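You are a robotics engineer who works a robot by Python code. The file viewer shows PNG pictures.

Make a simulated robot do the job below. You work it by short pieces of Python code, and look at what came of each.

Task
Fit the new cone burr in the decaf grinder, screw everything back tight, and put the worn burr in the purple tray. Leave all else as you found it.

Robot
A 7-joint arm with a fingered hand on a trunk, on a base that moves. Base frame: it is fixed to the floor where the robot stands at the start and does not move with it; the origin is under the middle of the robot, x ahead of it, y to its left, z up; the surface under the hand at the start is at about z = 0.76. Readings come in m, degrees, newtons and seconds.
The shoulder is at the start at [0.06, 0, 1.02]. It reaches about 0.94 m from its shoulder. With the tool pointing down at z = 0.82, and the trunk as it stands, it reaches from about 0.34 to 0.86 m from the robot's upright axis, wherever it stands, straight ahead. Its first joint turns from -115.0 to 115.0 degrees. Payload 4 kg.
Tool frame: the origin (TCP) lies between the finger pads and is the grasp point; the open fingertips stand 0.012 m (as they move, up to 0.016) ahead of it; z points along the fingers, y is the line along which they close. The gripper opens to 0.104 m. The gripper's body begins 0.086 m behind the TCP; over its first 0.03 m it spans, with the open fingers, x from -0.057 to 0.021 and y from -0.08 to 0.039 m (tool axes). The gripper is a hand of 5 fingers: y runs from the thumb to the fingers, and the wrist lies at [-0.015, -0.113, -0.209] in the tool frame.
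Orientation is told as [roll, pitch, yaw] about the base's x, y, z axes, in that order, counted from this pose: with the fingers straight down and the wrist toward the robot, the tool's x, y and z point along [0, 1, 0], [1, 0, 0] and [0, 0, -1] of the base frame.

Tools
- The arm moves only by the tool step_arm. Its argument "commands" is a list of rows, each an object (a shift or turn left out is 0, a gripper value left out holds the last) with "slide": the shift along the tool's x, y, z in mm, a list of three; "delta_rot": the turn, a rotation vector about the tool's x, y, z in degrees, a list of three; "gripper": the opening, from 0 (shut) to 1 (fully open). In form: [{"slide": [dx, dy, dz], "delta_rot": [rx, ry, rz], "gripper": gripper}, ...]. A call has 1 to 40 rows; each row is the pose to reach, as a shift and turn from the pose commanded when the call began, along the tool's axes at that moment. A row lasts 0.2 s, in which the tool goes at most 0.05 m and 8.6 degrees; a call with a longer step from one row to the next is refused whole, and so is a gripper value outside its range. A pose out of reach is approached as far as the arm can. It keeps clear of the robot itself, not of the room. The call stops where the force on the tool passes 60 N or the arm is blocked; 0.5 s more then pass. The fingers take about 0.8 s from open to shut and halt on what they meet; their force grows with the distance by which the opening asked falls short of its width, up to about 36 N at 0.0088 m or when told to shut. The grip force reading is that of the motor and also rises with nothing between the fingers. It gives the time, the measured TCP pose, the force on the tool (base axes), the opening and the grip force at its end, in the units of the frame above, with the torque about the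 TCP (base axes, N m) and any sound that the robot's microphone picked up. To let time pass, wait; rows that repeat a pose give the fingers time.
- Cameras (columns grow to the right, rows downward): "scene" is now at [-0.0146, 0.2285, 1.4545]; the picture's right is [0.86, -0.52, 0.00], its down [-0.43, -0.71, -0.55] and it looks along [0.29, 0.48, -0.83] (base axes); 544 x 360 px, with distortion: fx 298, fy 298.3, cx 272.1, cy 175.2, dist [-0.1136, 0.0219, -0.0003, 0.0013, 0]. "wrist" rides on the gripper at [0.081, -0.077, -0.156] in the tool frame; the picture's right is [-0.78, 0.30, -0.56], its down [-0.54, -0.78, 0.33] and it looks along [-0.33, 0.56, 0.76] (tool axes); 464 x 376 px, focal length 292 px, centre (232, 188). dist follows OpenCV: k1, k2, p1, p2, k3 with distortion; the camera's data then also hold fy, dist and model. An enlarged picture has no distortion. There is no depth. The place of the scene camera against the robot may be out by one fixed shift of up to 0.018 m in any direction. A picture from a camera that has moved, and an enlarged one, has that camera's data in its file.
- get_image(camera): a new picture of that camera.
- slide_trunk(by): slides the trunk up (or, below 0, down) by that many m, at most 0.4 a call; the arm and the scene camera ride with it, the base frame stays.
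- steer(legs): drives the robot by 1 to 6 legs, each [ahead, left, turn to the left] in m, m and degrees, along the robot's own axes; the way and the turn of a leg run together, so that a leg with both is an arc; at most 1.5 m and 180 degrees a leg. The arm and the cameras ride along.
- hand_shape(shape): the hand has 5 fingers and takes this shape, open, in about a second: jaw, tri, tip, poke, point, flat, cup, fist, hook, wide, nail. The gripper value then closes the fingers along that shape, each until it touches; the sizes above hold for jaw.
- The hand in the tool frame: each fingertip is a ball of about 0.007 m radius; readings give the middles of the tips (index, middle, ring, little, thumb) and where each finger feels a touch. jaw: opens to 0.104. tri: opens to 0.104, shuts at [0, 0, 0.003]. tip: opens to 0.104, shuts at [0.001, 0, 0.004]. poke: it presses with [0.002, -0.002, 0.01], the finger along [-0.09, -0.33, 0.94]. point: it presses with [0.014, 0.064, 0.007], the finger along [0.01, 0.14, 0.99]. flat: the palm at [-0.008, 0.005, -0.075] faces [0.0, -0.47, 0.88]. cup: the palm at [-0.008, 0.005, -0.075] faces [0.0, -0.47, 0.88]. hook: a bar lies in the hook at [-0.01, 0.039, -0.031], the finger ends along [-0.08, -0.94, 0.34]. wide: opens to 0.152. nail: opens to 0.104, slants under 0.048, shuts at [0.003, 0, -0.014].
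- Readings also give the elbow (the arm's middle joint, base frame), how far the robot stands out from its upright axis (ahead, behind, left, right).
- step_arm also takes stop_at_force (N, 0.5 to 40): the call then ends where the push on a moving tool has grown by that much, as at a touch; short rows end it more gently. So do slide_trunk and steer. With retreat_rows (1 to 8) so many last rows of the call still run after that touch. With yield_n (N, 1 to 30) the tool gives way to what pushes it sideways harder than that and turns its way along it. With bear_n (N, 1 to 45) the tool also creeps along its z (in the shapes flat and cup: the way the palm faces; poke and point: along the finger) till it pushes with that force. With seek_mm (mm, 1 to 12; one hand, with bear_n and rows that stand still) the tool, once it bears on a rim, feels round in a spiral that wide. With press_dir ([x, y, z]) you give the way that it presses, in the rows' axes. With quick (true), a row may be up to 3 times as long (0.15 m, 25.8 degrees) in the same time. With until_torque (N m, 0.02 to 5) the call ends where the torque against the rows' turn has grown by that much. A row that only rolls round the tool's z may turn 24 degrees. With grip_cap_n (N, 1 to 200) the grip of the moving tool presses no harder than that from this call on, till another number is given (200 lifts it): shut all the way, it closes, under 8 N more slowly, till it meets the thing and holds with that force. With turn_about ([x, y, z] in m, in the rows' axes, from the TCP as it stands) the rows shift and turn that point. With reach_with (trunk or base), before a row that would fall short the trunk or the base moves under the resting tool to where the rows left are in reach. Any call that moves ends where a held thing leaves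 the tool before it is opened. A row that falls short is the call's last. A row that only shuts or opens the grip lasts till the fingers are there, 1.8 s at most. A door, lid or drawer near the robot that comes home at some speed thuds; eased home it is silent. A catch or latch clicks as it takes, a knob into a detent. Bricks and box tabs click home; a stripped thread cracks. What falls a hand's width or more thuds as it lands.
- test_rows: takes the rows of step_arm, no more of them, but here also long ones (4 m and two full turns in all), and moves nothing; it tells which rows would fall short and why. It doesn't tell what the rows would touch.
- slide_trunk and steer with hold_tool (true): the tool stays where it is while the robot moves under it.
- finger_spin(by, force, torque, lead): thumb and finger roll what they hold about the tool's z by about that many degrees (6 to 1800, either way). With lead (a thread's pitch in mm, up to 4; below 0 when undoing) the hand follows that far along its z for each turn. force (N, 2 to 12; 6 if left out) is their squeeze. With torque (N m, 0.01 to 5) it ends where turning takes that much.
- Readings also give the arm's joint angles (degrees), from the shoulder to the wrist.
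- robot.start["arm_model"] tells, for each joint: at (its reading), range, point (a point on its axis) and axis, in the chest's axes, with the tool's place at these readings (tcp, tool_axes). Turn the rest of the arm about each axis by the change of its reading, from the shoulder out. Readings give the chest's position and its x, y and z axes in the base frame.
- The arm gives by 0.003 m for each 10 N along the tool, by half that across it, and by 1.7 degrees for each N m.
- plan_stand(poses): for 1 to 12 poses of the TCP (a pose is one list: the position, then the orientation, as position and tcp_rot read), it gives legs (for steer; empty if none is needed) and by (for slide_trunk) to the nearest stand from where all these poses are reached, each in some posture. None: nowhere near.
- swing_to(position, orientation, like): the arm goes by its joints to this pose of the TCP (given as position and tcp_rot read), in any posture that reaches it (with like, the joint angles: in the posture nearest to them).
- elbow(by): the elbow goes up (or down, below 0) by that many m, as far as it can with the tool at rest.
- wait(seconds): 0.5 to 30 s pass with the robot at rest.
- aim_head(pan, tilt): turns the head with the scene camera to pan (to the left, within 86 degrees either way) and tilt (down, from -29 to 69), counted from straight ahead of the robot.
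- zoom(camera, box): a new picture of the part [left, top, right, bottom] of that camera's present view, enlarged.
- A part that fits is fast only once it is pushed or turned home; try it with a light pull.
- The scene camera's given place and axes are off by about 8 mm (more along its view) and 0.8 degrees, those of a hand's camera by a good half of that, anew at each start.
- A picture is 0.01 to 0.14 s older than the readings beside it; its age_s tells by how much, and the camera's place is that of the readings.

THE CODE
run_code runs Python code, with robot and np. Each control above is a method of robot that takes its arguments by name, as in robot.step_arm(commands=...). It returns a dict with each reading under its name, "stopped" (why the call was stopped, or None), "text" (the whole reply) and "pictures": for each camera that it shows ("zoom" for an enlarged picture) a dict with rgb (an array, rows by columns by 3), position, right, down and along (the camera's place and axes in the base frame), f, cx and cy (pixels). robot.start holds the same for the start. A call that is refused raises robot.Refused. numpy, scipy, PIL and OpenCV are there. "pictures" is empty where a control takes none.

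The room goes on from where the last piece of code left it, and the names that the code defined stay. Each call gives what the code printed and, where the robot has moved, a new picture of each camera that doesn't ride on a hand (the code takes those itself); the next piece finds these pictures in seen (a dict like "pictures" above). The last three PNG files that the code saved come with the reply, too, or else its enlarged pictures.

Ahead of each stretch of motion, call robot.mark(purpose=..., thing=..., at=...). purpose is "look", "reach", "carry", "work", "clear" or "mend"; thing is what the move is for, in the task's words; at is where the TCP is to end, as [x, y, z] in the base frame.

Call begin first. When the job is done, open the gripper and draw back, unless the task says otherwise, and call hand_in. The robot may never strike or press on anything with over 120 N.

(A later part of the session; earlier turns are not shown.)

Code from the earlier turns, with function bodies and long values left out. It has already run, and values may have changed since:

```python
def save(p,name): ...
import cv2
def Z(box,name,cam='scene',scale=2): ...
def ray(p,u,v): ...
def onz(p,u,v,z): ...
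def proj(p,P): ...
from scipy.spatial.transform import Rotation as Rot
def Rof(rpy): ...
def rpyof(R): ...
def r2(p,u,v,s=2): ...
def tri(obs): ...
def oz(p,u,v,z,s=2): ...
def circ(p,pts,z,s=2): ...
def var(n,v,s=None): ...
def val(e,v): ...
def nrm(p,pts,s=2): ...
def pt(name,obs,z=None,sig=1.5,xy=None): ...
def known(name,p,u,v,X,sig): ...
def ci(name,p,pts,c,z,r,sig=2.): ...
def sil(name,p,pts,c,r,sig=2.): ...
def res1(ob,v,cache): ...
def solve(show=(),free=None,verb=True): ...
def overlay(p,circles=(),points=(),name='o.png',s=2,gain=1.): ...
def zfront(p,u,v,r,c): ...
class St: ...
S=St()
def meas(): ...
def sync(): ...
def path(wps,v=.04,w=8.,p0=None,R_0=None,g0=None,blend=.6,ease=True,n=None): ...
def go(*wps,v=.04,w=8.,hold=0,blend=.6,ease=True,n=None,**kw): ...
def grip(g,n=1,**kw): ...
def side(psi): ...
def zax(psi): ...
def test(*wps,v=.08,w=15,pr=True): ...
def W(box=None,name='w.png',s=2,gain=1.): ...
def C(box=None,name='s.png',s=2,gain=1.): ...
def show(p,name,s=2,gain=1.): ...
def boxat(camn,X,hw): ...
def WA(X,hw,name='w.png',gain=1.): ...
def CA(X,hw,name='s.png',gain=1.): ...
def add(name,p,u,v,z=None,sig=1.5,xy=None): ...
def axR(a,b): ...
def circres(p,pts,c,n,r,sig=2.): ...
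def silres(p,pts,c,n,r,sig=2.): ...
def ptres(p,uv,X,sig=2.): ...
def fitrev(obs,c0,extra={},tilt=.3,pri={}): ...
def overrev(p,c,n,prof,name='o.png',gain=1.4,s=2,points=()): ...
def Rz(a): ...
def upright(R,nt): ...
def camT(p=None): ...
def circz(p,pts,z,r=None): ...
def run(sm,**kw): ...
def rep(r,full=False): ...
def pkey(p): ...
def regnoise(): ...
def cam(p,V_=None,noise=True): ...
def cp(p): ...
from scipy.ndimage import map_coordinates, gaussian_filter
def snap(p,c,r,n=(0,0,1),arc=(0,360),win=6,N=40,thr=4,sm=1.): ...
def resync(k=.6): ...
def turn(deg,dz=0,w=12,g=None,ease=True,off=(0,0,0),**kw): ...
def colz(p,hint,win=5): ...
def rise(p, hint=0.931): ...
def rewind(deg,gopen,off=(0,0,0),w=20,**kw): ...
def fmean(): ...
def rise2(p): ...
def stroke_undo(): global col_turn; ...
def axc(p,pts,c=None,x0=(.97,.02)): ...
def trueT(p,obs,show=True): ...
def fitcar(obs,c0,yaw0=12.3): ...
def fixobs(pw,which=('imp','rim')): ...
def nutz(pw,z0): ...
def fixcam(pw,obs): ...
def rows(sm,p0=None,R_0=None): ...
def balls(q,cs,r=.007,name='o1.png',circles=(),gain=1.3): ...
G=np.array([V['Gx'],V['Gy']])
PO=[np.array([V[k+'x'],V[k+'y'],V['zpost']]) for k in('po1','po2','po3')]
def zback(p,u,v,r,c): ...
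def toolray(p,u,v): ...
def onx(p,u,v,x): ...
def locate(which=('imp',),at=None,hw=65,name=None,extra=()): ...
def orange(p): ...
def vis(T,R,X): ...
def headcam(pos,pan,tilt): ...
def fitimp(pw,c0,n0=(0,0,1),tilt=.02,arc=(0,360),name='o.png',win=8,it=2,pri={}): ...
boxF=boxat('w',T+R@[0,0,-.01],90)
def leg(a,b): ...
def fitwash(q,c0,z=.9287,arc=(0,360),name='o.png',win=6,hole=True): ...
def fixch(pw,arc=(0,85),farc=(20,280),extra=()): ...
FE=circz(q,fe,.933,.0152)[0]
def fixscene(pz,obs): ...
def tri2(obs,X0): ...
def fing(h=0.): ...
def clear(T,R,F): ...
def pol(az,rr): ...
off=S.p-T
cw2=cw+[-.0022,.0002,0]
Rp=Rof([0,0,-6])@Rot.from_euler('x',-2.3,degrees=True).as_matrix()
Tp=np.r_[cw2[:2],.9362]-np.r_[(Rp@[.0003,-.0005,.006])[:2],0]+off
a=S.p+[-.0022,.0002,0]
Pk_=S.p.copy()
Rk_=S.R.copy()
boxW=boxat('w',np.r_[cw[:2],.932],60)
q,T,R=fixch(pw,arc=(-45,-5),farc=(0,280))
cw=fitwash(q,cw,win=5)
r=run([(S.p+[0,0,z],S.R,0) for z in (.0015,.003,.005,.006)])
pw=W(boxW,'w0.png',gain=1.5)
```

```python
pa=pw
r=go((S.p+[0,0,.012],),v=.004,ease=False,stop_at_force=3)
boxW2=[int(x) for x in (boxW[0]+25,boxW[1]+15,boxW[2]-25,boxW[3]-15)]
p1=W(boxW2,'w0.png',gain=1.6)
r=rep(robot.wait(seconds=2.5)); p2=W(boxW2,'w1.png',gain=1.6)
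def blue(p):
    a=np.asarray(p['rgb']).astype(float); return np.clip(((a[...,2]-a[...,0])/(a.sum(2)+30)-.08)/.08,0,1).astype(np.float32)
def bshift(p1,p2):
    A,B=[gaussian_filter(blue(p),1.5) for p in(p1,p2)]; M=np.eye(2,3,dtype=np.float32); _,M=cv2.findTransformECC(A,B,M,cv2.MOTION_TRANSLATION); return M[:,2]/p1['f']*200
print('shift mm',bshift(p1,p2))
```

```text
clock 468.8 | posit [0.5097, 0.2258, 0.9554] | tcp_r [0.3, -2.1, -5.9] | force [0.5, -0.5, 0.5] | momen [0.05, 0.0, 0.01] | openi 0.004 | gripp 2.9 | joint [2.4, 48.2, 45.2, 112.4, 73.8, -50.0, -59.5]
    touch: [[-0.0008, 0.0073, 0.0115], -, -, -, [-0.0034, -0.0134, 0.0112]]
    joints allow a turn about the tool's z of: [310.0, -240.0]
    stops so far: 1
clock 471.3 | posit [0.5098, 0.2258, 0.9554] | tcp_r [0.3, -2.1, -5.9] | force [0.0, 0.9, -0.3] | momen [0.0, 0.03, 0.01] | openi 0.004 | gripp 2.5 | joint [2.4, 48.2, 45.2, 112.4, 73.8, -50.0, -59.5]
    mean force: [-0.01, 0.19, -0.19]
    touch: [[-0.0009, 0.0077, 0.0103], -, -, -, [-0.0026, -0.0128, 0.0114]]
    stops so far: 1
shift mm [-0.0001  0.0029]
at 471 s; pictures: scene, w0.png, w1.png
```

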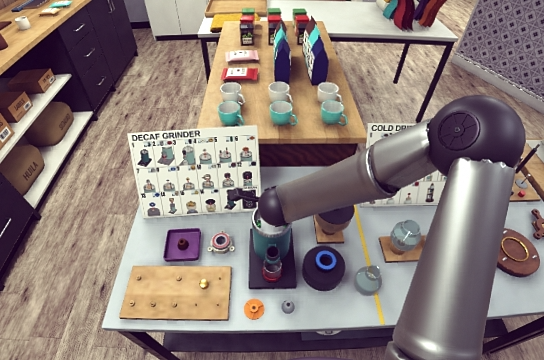

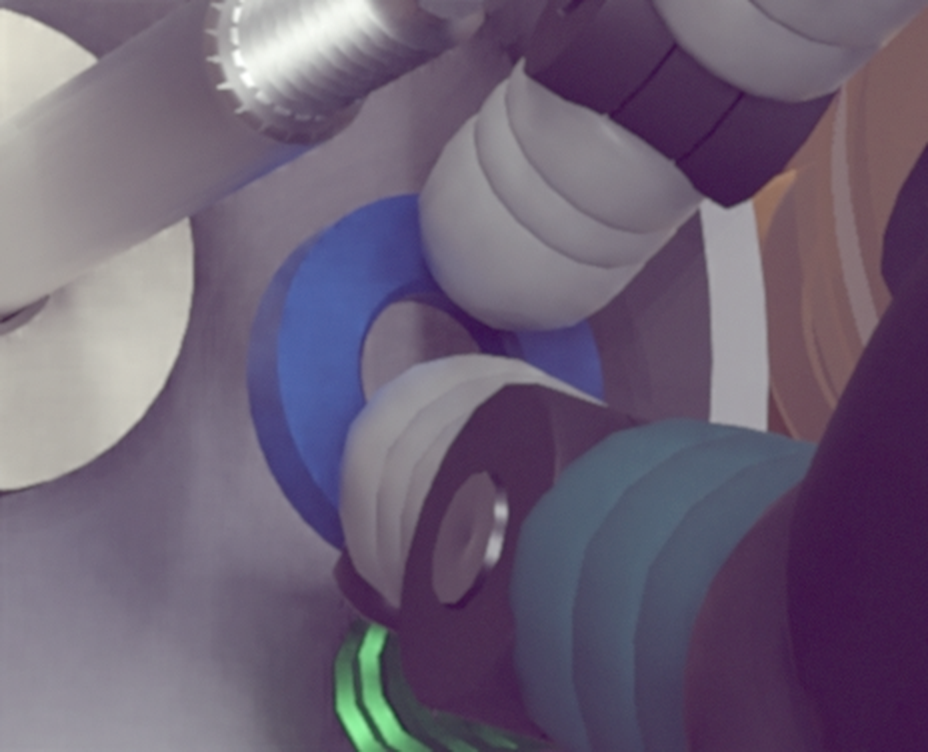

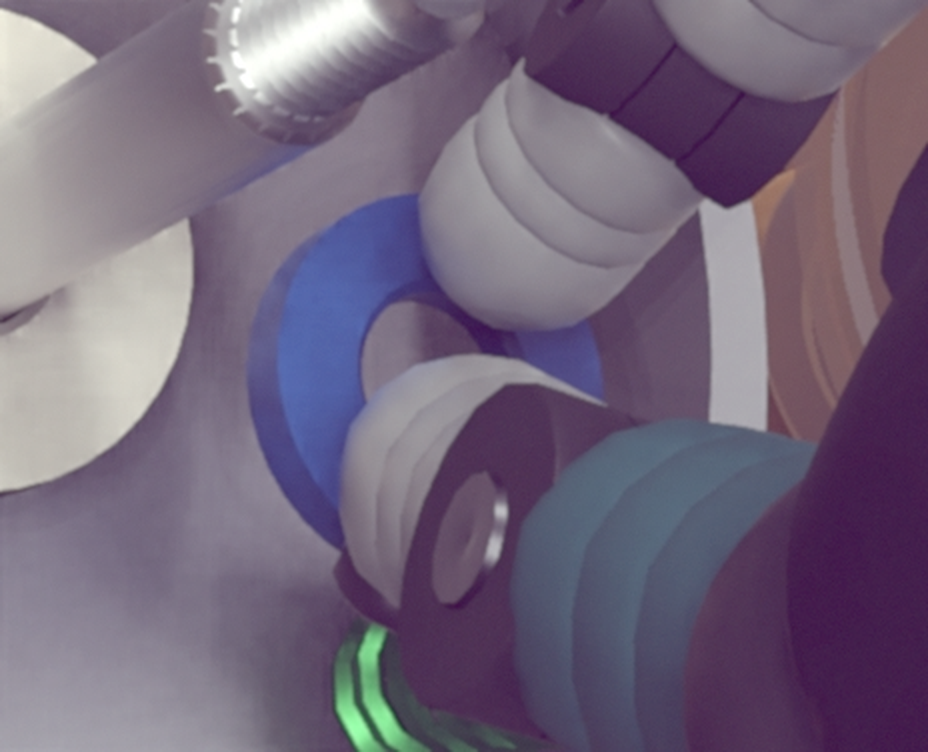

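```python
PWp=np.array([.352,.105,.7755])
sm,t=test((S.p+[0,-.003,.04],),([.42,.16,.995],),([.356,.11,.9],),(PWp-[0,0,.02],)); assert 'every row' in t
robot.mark(purpose='mend',thing='dropped washer',at=[float(x) for x in PWp])
r=go((S.p+[.001,-.001,.03],),v=.006,stop_at_force=3); assert not r['stopped']
p3=W(boxW2,None); print('shift',bshift(p1,p3))
r=go((S.p+[-.015,-.012,.012],),([.42,.155,.98],),([.358,.11,.89],),(PWp+[0,0,.01],),v=.02,blend=1.); assert not r['stopped'] and 'out of reach' not in r['text']
p3=W(boxW2,'w0.png',gain=1.4); print('shift',bshift(p1,p3))
r=go((PWp+[0,0,-.005],),v=.002,ease=False,stop_at_force=2.); print(S.p)
p3=W(boxW2,'w1.png',gain=1.4)
pz=CA(np.r_[G,.94],30,'c1.png',gain=1.2)
```

```text
6 every row is in reach

clock 473.2 | posit [0.5115, 0.2248, 0.9849] | tcp_r [0.3, -2.1, -6.0] | force [-0.6, -0.5, 0.2] | momen [0.06, 0.02, 0.0] | openi 0.004 | gripp 3.4 | joint [4.0, 43.7, 47.4, 112.6, 79.5, -49.1, -64.2]
    touch: [[-0.0014, 0.0081, 0.0105], -, -, -, [-0.0033, -0.0131, 0.0115]]
    joints allow a turn about the tool's z of: [310.0, -240.0]
    stops so far: 1
shift [-0.0517  0.0204]
clock 477.4 | posit [0.352, 0.1049, 0.7854] | tcp_r [0.4, -2.0, -5.9] | force [0.0, 0.2, -0.1] | momen [0.0, -0.01, 0.03] | openi 0.004 | gripp 3.1 | joint [6.1, 77.6, 26.8, 134.1, 24.5, -74.9, -19.1]
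    touch: [[-0.0019, 0.0081, 0.0102], -, -, -, [-0.0029, -0.0127, 0.011]]
    joints allow a turn about the tool's z of: [280.0, -330.0]
    stops so far: 1
shift [-0.1222  0.0774]
clock 479.5 | posit [0.3523, 0.1056, 0.7746] | tcp_r [0.4, -2.0, -5.9] | force [0.1, 0.8, 0.0] | momen [-0.05, 0.02, 0.01] | openi 0.004 | gripp 3.1 | joint [5.6, 79.4, 25.9, 132.6, 23.6, -75.1, -18.6]
    touch: [[-0.0016, 0.0079, 0.0118], -, -, -, [-0.0017, -0.0134, 0.0116]]
    joints allow a turn about the tool's z of: [280.0, -330.0]
    stops so far: 1
    stopped in row 8: the force on the tool changed by as much as was asked; the commanded pose now lies on the row's line, as far along as the tool got
[0.352  0.105  0.7746]
at 479 s; pictures: scene, w0.png, w1.png, c1.png
```

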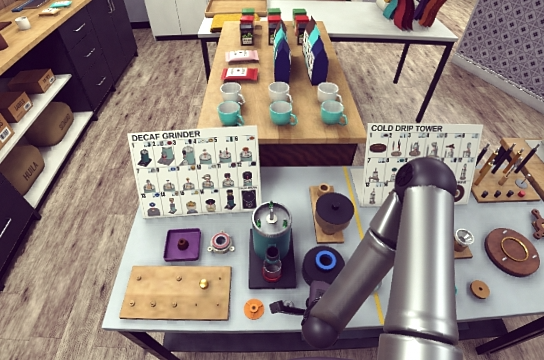

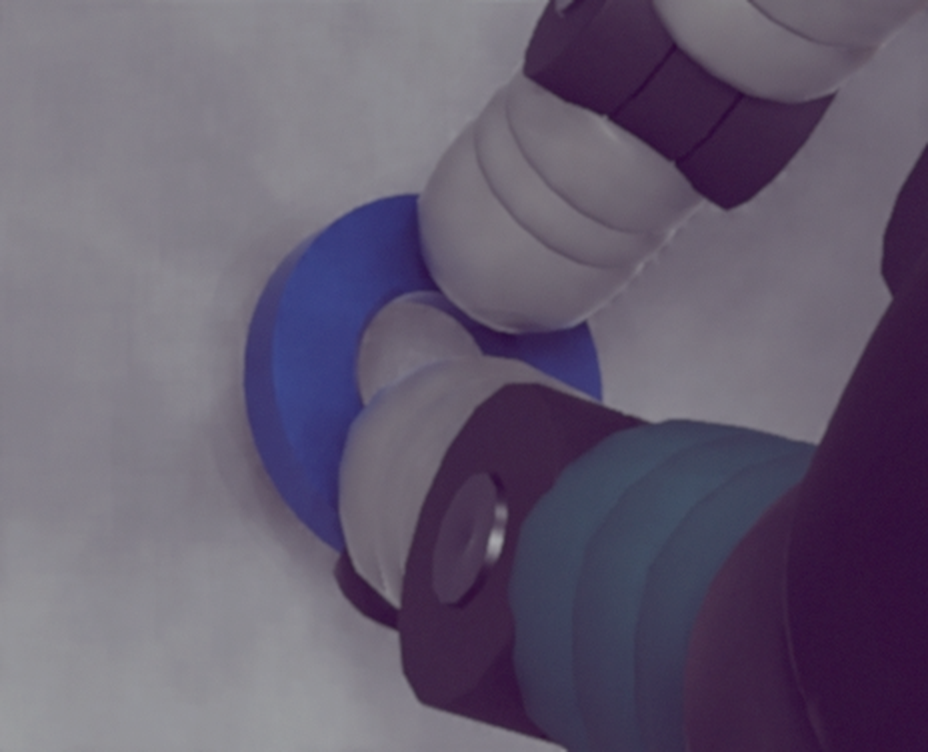

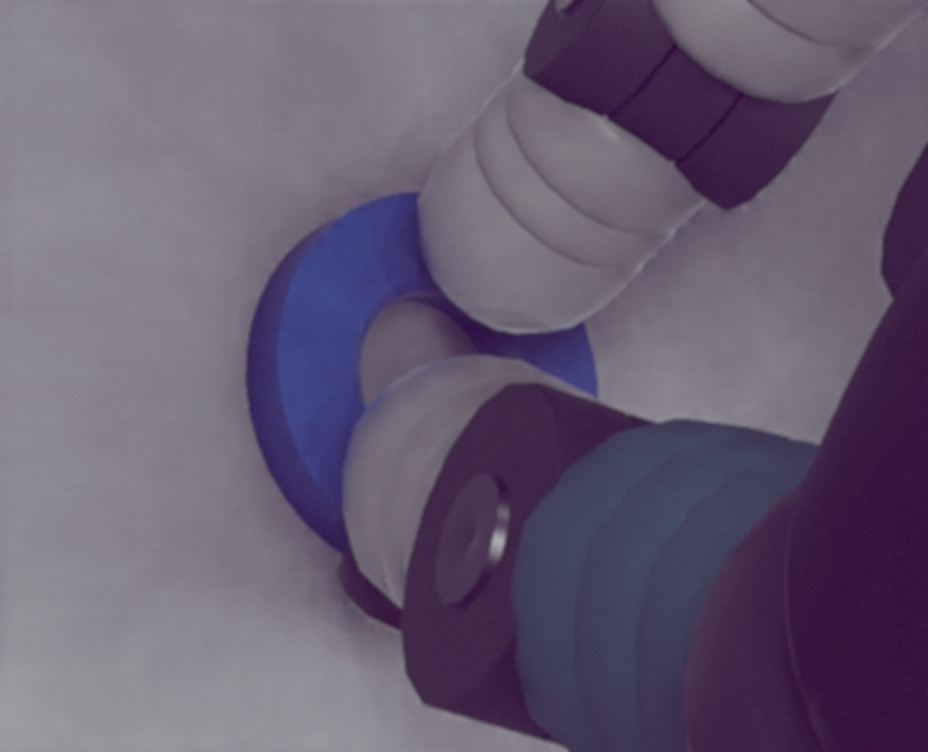

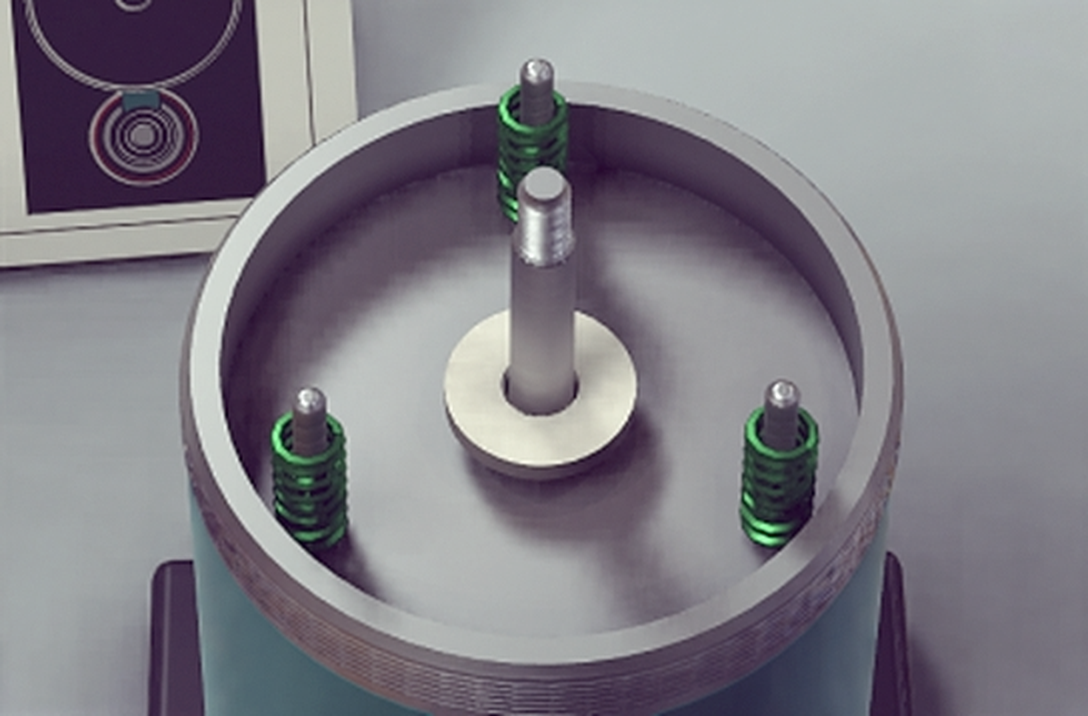

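```python
WSH1=(S.p.copy(),S.R.copy())
IT=np.array([.3106,.2681,.762]); Ri=Rof([0,0,-17]); Ti=IT-Ri@[.001,.0006,0]; Ti[2]=.759
robot.mark(purpose='mend',thing='impeller',at=[float(x) for x in Ti])
r=run([(S.p+[0,0,.0005],S.R,.1),(S.p+[0,0,.002],S.R,.14),(S.p+[0,0,.008],S.R,.14)])
pw=WA(S.p+[0,0,-.018],60,'w0.png',gain=1.3); q=cp(pw); T,R=camT(pw); cwt=fitwash(pw,(T+R@[0,-.002,.018]),z=.7647,win=10,name='o1.png'); print('washer on table',cwt)
r=go((S.p+[0,.005,.04],),([.32,.22,.845],Rof([0,0,-14]),.3),v=.035); assert not r['stopped'] and 'out of reach' not in r['text']
r=rep(robot.hand_shape(shape='nail')); S.g=1.
r=go((Ti+[0,0,.05],Ri,.55),(Ti+[0,0,.02],Ri,.505),(Ti+[0,0,.008],Ri,.505),v=.015,blend=.5,grip_cap_n=200); assert not r['stopped'] and 'out of reach' not in r['text']
print(r['fingertips'])
pw=WA(IT+[0,0,.005],90,'w0.png',gain=1.3)
c,n,T,R=fitimp(pw,IT,pri={'z':(.7625,.0008)}); print(T,S.p)
```

```text
clock 481.0 | posit [0.3524, 0.1054, 0.7825] | tcp_r [0.5, -2.1, -5.9] | force [-0.3, 1.2, -0.7] | momen [0.04, 0.01, 0.0] | openi 0.0155 | gripp 0.0 | joint [5.7, 78.1, 26.5, 133.6, 24.3, -74.9, -18.8]
    joints allow a turn about the tool's z of: [280.0, -330.0]
    stops so far: 1
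washer on table [0.3491 0.1043 0.7647]
clock 482.6 | posit [0.3215, 0.2201, 0.846] | tcp_r [0.0, 0.0, -13.8] | force [0.0, -0.7, 0.2] | momen [0.0, 0.03, -0.02] | openi 0.0325 | gripp 0.0 | joint [-8.5, 73.1, 49.1, 129.4, 59.4, -81.9, -21.4]
    joints allow a turn about the tool's z of: [290.0, -300.0]
    stops so far: 1
clock 483.5 | posit [0.3215, 0.2202, 0.846] | tcp_r [0.0, 0.0, -13.6] | force [0.6, -0.6, -0.3] | momen [0.03, 0.02, -0.03] | openi 0.0985 | gripp 0.1 | joint [-8.5, 73.1, 49.1, 129.4, 59.3, -81.8, -21.4]
    stops so far: 1
clock 485.8 | posit [0.3105, 0.2664, 0.7669] | tcp_r [0.2, -0.1, -16.7] | force [-0.1, 0.4, -0.4] | momen [-0.03, 0.04, 0.03] | openi 0.0527 | gripp 0.2 | joint [-18.9, 86.1, 44.7, 115.5, 57.2, -83.1, -16.6]
    joints allow a turn about the tool's z of: [240.0, -300.0]
    stops so far: 1
[[-0.0002, 0.0334, -0.0101], [-0.0093, -0.0044, -0.0469], [-0.0247, -0.0067, -0.056], [-0.0357, -0.0076, -0.062], [0.0001, -0.033, -0.0123]]
c [0.3104 0.2676 0.763 ] sd [0.1293 0.208  0.3118] n [0.0079 0.0051 1.    ] tilt 0.54 sd [0.2707 0.2404] {} rms 1.26
c [0.3107 0.2671 0.7624] sd [0.1196 0.1956 0.2947] n [0.0046 0.0019 1.    ] tilt 0.28 sd [0.2452 0.2324] {} rms 0.6
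in tool (mm) [1.  1.4 4.5] n [ 0.005  0.007 -1.   ]
[0.3091 0.2665 0.7669] [0.3097 0.2673 0.767 ]
at 486 s; pictures: scene, o1.png, w0.png, o.png
```

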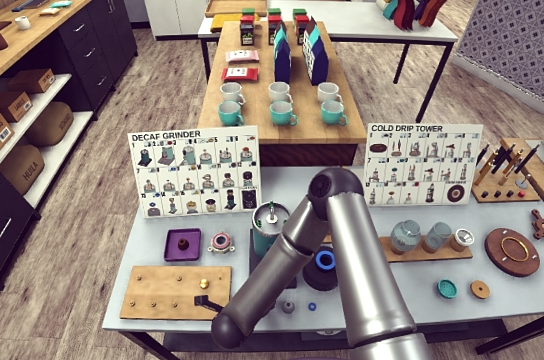

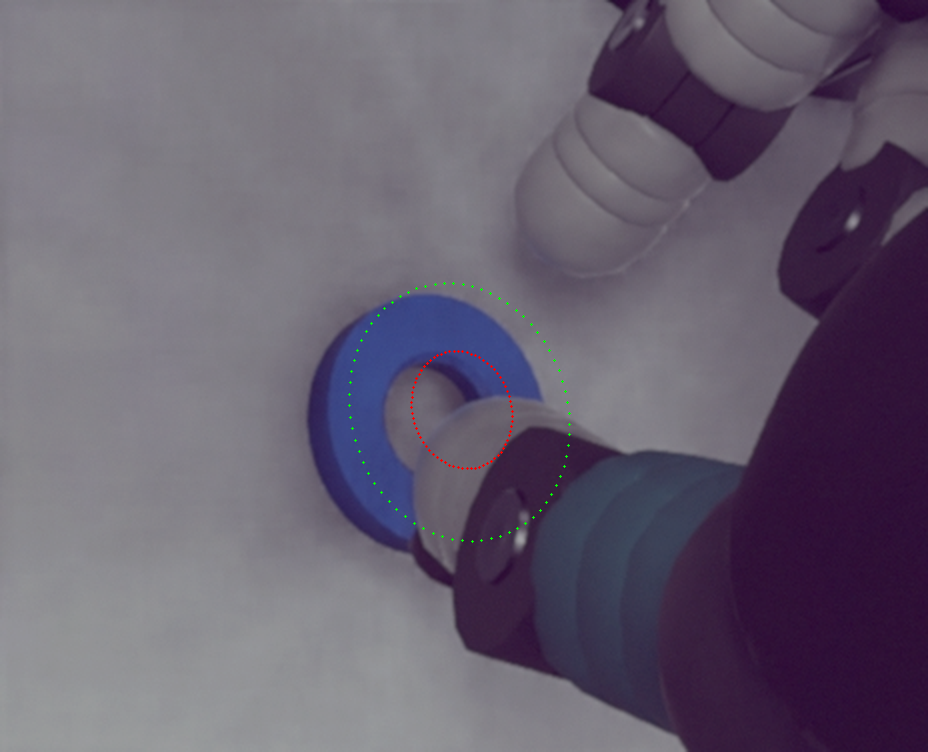

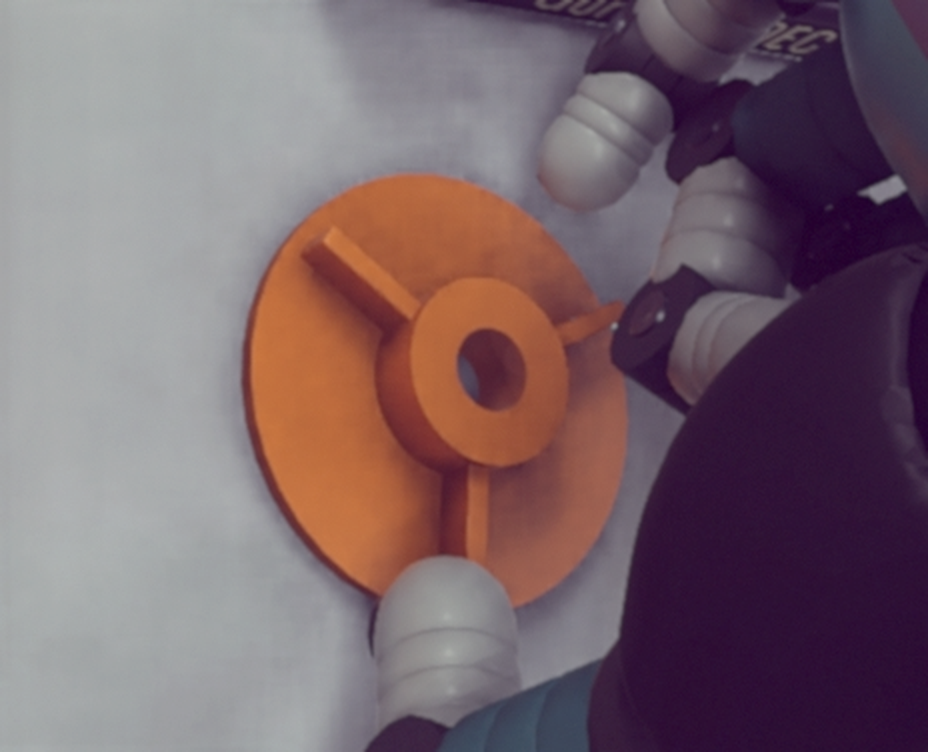

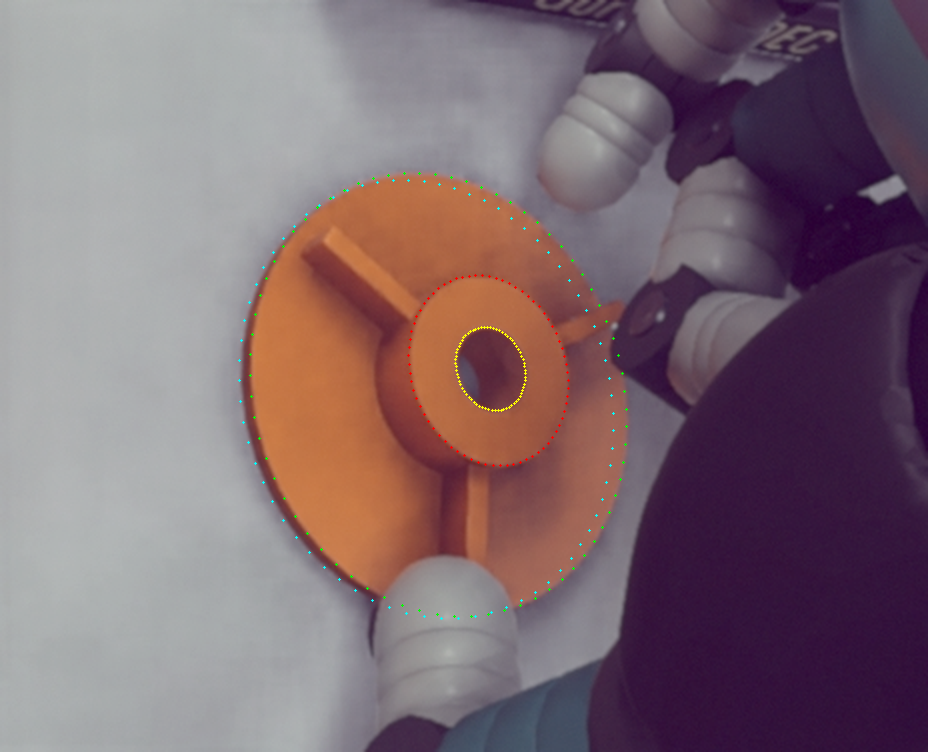

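```python
tg=S.p+S.R@[0,.0004,0]; tg[2]=.7605; Rk_=S.R.copy()
r=go((tg,),v=.0035,ease=False); 
r=run([(S.p,S.R,S.g)]*5,bear_n=4); print(r['fingertips']); S.p[:2]=tg[:2]; S.R=Rk_
tt=r['touch']; print(tt)
pw=WA(IT+[0,0,.005],90,None); c,n,T,R=fitimp(pw,c,pri={'z':(.7625,.0008)})
ct=R.T@(c-T)
ok=all(t is None or isinstance(t,str) or abs(t[1]-ct[1])>.0285 for t in tt); print(ok)
```

```text
clock 486.6 | posit [0.3097, 0.268, 0.7619] | tcp_r [0.2, -0.1, -16.7] | force [-0.6, -0.4, -0.3] | momen [-0.03, 0.02, 0.0] | openi 0.0524 | gripp 0.0 | joint [-19.2, 86.8, 44.2, 114.7, 56.7, -82.7, -16.5]
    joints allow a turn about the tool's z of: [240.0, -300.0]
    stops so far: 1
clock 488.1 | posit [0.3104, 0.267, 0.7572] | tcp_r [0.3, -0.2, -16.7] | force [0.1, -0.2, 5.3] | momen [0.03, -0.04, -0.03] | openi 0.0524 | gripp 0.1 | joint [-19.5, 87.3, 43.7, 114.1, 56.2, -82.6, -16.3]
    mean force: [-0.22, 0.26, 1.95]
    touch: [[0.003, 0.0317, -0.0029], -, -, -, [-0.0041, -0.0295, -0.003]]
    joints allow a turn about the tool's z of: [240.0, -300.0]
    stops so far: 1
[[-0.0005, 0.0332, -0.0113], [-0.0093, -0.0044, -0.0469], [-0.0247, -0.0067, -0.056], [-0.0357, -0.0076, -0.062], [0.0007, -0.034, -0.0121]]
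[[0.003, 0.0317, -0.0029], None, None, None, [-0.0041, -0.0295, -0.003]]
c [0.3101 0.2676 0.7622] sd [0.1479 0.2292 0.3252] n [0.0118 0.0084 0.9999] tilt 0.83 sd [0.4595 0.2978] {} rms 1.42
c [0.3103 0.2672 0.7618] sd [0.1378 0.2223 0.307 ] n [ 0.0081 -0.0034  1.    ] tilt 0.5 sd [0.4127 0.289 ] {} rms 0.74
in tool (mm) [ 0.3  0.6 -5.9] n [ 0.003  0.013 -1.   ]
True
at 488 s; pictures: scene, o.png
```

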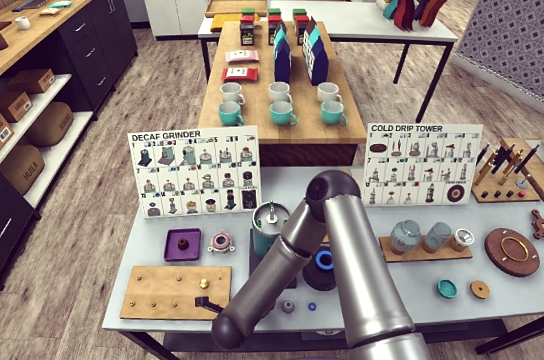

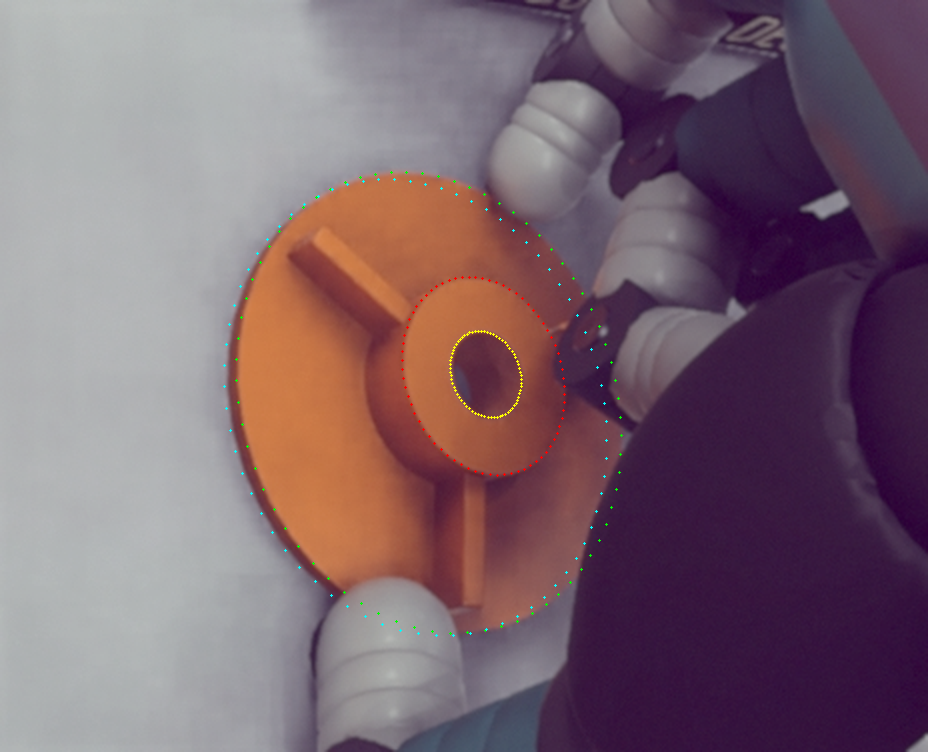

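```python
r=run([(S.p,S.R,0)]*4,bear_n=4,grip_cap_n=5); print(r['fingertips']); S.p[:2]=tg[:2]; S.R=Rk_
r=run([(S.p+[0,0,z],S.R,0) for z in (.003,.008,.016,.024,.027)]); print(r['fingertips'])
pw=W(boxF,None); T,R=camT(pw); c,n,T,R=fitimp(pw,T+R@[.001,.0003,-.0074],tilt=.1); cI=R.T@(c-T)
```

```text
clock 489.5 | posit [0.3109, 0.268, 0.7555] | tcp_r [0.2, -0.2, -16.7] | force [-0.3, -0.9, 3.6] | momen [0.02, -0.01, 0.01] | openi 0.0493 | gripp 5.0 | joint [-19.5, 87.5, 43.6, 114.0, 56.1, -82.5, -16.3]
    mean force: [-0.08, -0.08, 2.39]
    touch: [[-0.0018, 0.027, -0.0069], -, -, -, [-0.0022, -0.0273, -0.0059]]
    joints allow a turn about the tool's z of: [240.0, -300.0]
    stops so far: 1
[[0.0004, 0.0302, -0.0134], [-0.0088, -0.003, -0.0535], [-0.0252, -0.0071, -0.062], [-0.036, -0.0071, -0.0673], [0.0011, -0.0325, -0.013]]
clock 491.1 | posit [0.3097, 0.2673, 0.7818] | tcp_r [0.2, -0.1, -16.7] | force [0.5, -0.1, -1.3] | momen [0.01, 0.03, 0.01] | openi 0.0499 | gripp 4.8 | joint [-18.6, 84.0, 45.8, 116.8, 58.8, -83.2, -17.2]
    touch: [[-0.0042, 0.0272, -0.0075], -, -, -, [-0.0027, -0.0272, -0.0045]]
    joints allow a turn about the tool's z of: [230.0, -300.0]
    stops so far: 1
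[[0.0004, 0.0302, -0.0134], [-0.0092, -0.0036, -0.0572], [-0.0242, -0.0058, -0.0639], [-0.0368, -0.0065, -0.0691], [0.0011, -0.0325, -0.013]]
c [0.3106 0.268  0.7868] sd [0.1331 0.2241 0.299 ] n [0.0216 0.0493 0.9986] tilt 3.08 sd [0.4638 0.2981] {} rms 1.39
c [0.3106 0.2678 0.7868] sd [0.1355 0.2279 0.2955] n [0.0193 0.0514 0.9985] tilt 3.15 sd [0.4947 0.3001] {} rms 0.49
in tool (mm) [ 0.4  0.5 -6.3] n [ 0.056  0.006 -0.998]
at 491 s; pictures: scene, o.png
```

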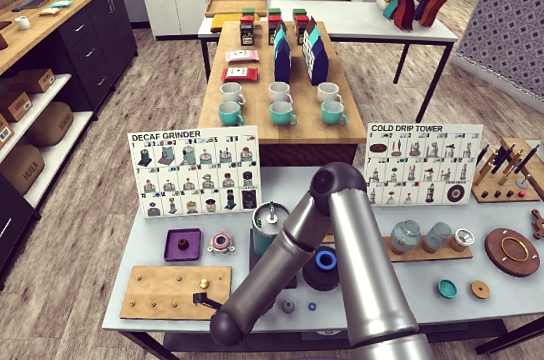

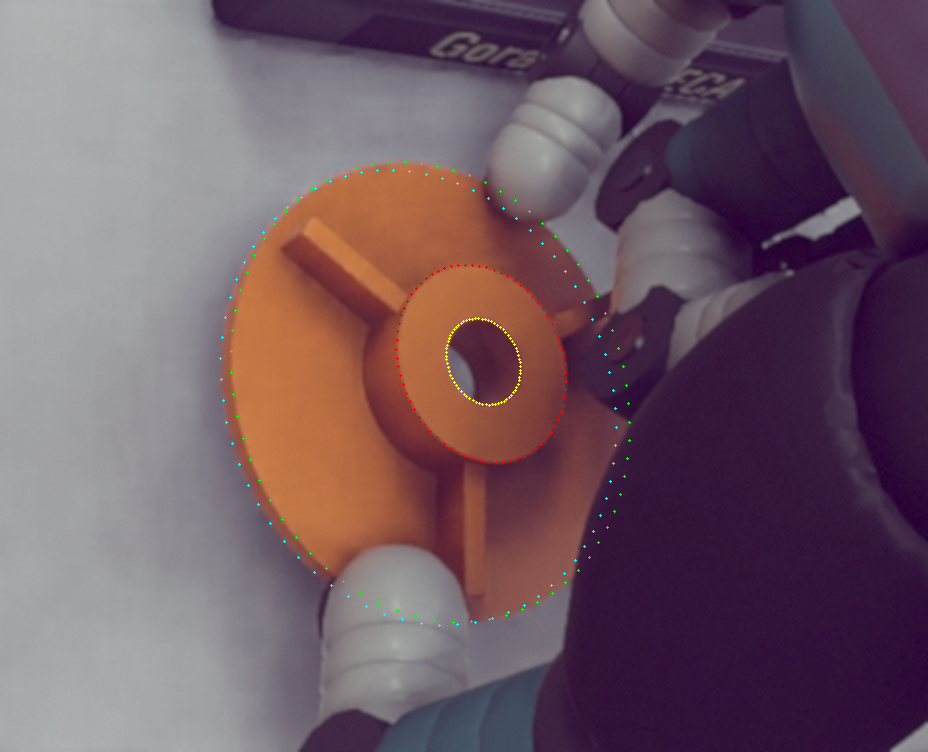

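```python
r=rep(robot.wait(seconds=2.)); pw=W(boxF,None); c,n,T,R=fitimp(pw,c,n,tilt=.2,win=5)
```

```text
clock 493.1 | posit [0.3098, 0.2668, 0.7819] | tcp_r [0.2, -0.1, -16.7] | force [-0.3, -0.6, 0.0] | momen [0.0, -0.02, 0.03] | openi 0.0499 | gripp 4.7 | joint [-18.5, 83.9, 45.8, 116.9, 58.8, -83.2, -17.2]
    mean force: [0.03, 0.09, -0.24]
    touch: [[-0.0036, 0.0271, -0.0072], -, -, -, [-0.0026, -0.0261, -0.0043]]
    stops so far: 1
c [0.3106 0.2675 0.7871] sd [0.132  0.2192 0.2949] n [0.0233 0.0523 0.9984] tilt 3.28 sd [0.4497 0.2883] {} rms 0.87
c [0.3107 0.2673 0.787 ] sd [0.1306 0.2144 0.2912] n [0.0222 0.0544 0.9983] tilt 3.37 sd [0.4477 0.2865] {} rms 0.38
in tool (mm) [ 0.4  0.5 -6.4] n [ 0.06   0.008 -0.998]
at 493 s; pictures: scene, o.png
```

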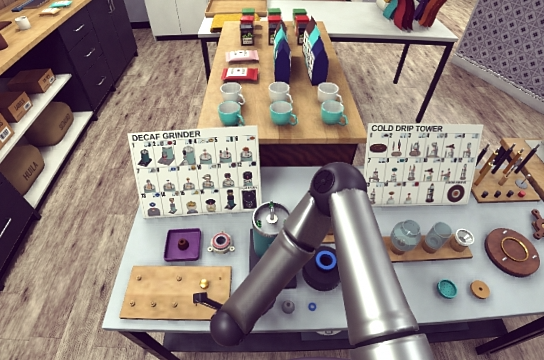

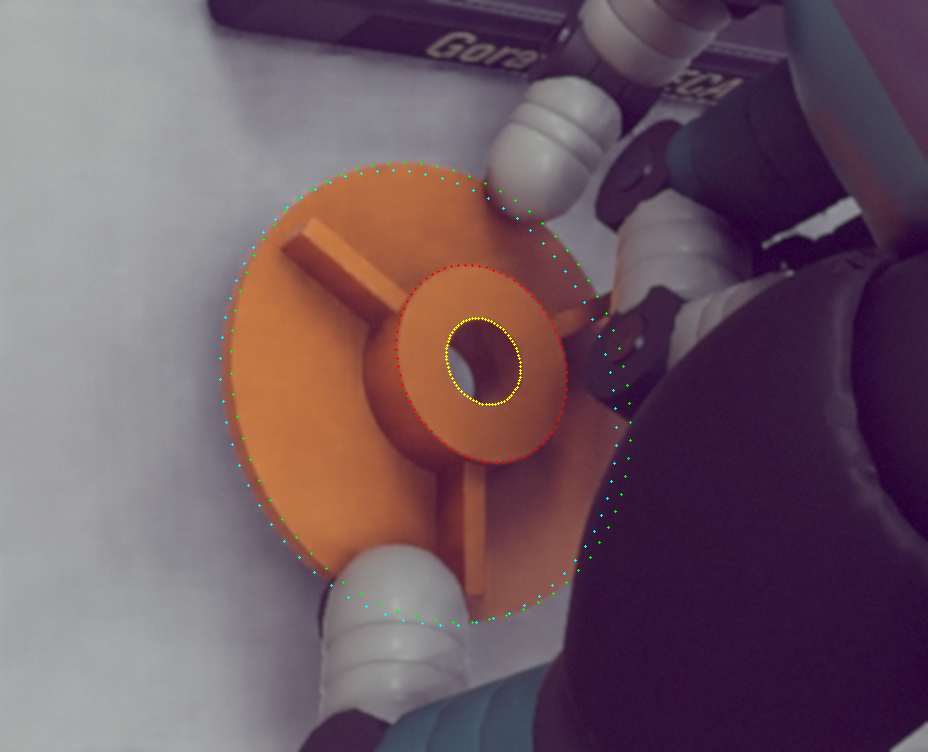

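```python
cI=R.T@(c-T); nI=R.T@n
def level(R_,nt):
    n_=R_@nt; ax=np.cross(n_,[0,0,1.]); return Rot.from_rotvec(ax/np.linalg.norm(ax)*np.arccos(n_[2])).as_matrix()@R_
Rg=level(Rof([0,0,-25]),nI); print(rpyof(Rg))
Tg=np.r_[G,.9862+.005+.0025]-Rg@cI
robot.mark(purpose='mend',thing='impeller',at=[float(x) for x in Tg+[0,0,-.036]])
wps=(([.315,.265,.93],),([.37,.26,1.01],Rg),(Tg+[-.02,0,.025],),(Tg+[0,0,.015],),(Tg,))
sm,t=test(*wps); assert 'every row' in t
r=go(*wps,v=.022,blend=.7); assert not r['stopped'] and 'out of reach' not in r['text']
pw=W(boxF,'w1.png',gain=1.2); T,R=camT(pw); c,n,T,R=fitimp(pw,T+R@cI,R@nI,tilt=.2,win=5)
pw2=WA(np.r_[G,.96],110,'w0.png',gain=1.3)
```

```text
[  3.4472  -0.4332 -25.013 ]
6 every row is in reach

clock 497.7 | posit [0.5098, 0.2556, 0.9876] | tcp_r [3.8, -0.3, -24.9] | force [0.2, 1.1, -0.5] | momen [-0.02, -0.03, -0.02] | openi 0.0501 | gripp 5.0 | joint [7.2, 61.4, 66.9, 105.1, 78.0, -77.9, -54.7]
    touch: [[-0.0039, 0.027, -0.0059], -, -, -, [-0.0042, -0.0256, -0.0056]]
    joints allow a turn about the tool's z of: [290.0, -70.0]
    stops so far: 1
c [0.5103 0.2543 0.9923] sd [0.1338 0.2402 0.3503] n [0.0435 0.0495 0.9978] tilt 3.78 sd [0.4468 0.3185] {} rms 1.5
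c [0.5102 0.2542 0.9925] sd [0.1269 0.2224 0.3368] n [0.0513 0.0633 0.9967] tilt 4.67 sd [0.3866 0.3129] {} rms 0.44
in tool (mm) [ 0.2  1.  -6.1] n [ 0.142  0.027 -0.99 ]
at 498 s; pictures: scene, w1.png, o.png, w0.png
```

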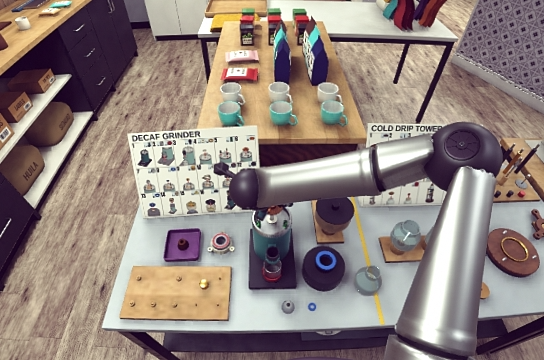

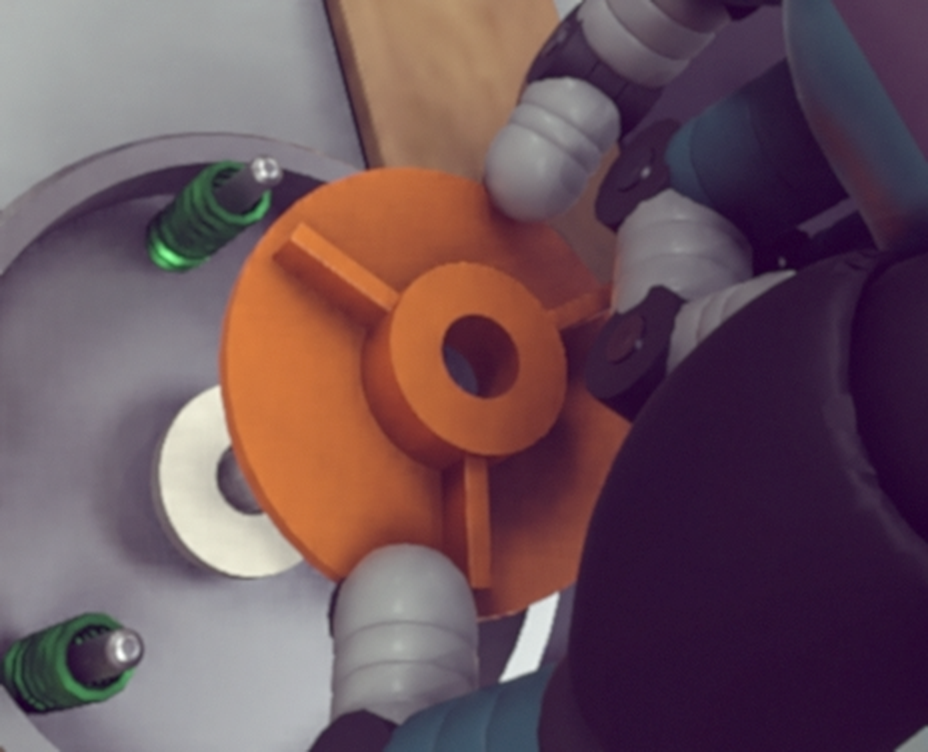

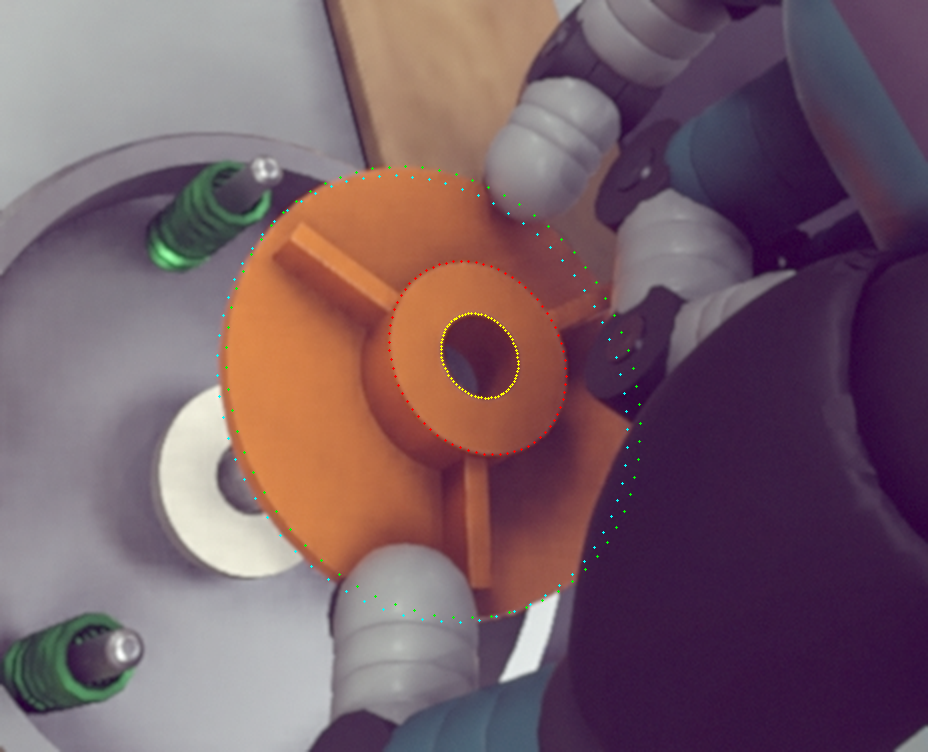

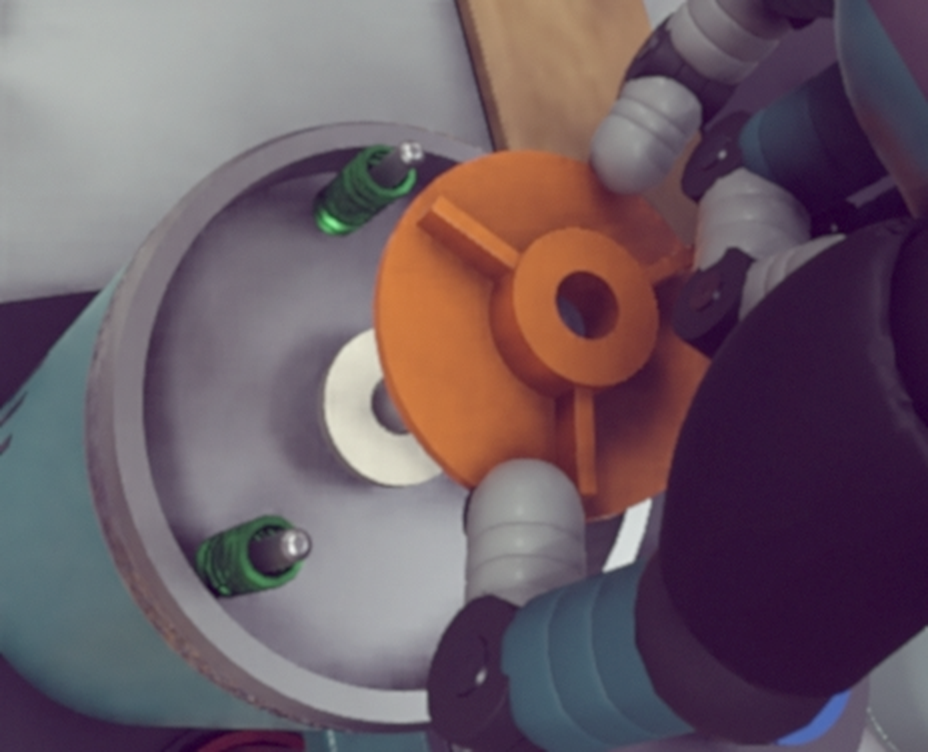

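```python
q,T2,R2=fixch(pw2,arc=(20,170),farc=(60,190),extra=[((412,153),(*PO[0][:2],.9597),None,1.5),((294,545),(*PO[1][:2],.9597),None,1.5)])
cI=R.T@(c-T); nI=R.T@n
cb=T2+R2@(cI-.002*nI); print('bore bottom',cb,'off',(cb[:2]-G)*1000,'cmd',S.p,'true',T2)
overlay(q,circles=[(*G,.9404,.05),(*FE,.933,.0152),(*G,.9862,.003,'red')],points=[np.r_[a[:2],.9597] for a in PO],name='o.png',gain=1.3)
```

```text
true TCP [0.5089 0.2554 0.9868] corr [-0.5929  0.677   0.406 ] rms 0.38
true TCP [0.5089 0.2554 0.9868] corr [-0.5979  0.6805  0.4155] rms 0.38
bore bottom [0.5095 0.2548 0.9909] off [0.518  0.5987] cmd [0.5086 0.2543 0.9872] true [0.5089 0.2554 0.9868]
at 498 s; pictures: o.png
```

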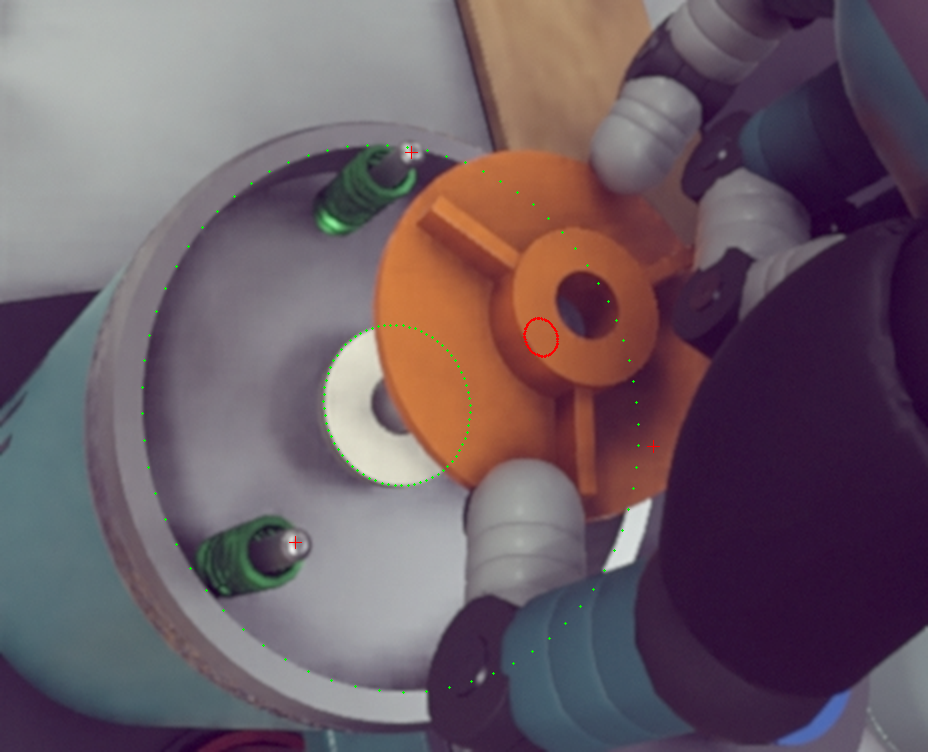

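```python
r=go((S.p+[-.0004,-.0007,-.002],),(S.p+[-.0005,-.0008,-.017],),v=.003,ease=False,blend=0,stop_at_force=2.)
pw=W(boxF,None,gain=1.2); T,R=camT(pw); c,n,T,R=fitimp(pw,T+R@cI,R@nI,tilt=.2,win=6)
pw2=WA(np.r_[G,.96],100,'w0.png',gain=1.3)
```

```text
clock 499.4 | posit [0.5089, 0.2539, 0.969] | tcp_r [3.8, -0.3, -24.9] | force [-0.1, 0.1, 0.3] | momen [-0.03, -0.03, -0.02] | openi 0.0501 | gripp 4.6 | joint [6.6, 63.0, 64.9, 105.4, 75.9, -76.9, -52.9]
    touch: [[-0.0043, 0.0262, -0.0056], -, -, -, [-0.003, -0.0272, -0.0052]]
    joints allow a turn about the tool's z of: [290.0, -70.0]
    stops so far: 1
c [0.5091 0.2543 0.976 ] sd [0.1258 0.2305 0.3261] n [0.0478 0.0579 0.9972] tilt 4.3 sd [0.584  0.3239] {} rms 1.31
c [0.5093 0.254  0.9758] sd [0.1252 0.2245 0.3275] n [0.0509 0.0512 0.9974] tilt 4.14 sd [0.4883 0.3041] {} rms 0.85
in tool (mm) [ 0.8  0.2 -7.1] n [ 0.132  0.03  -0.991]
at 499 s; pictures: scene, o.png, w0.png
```

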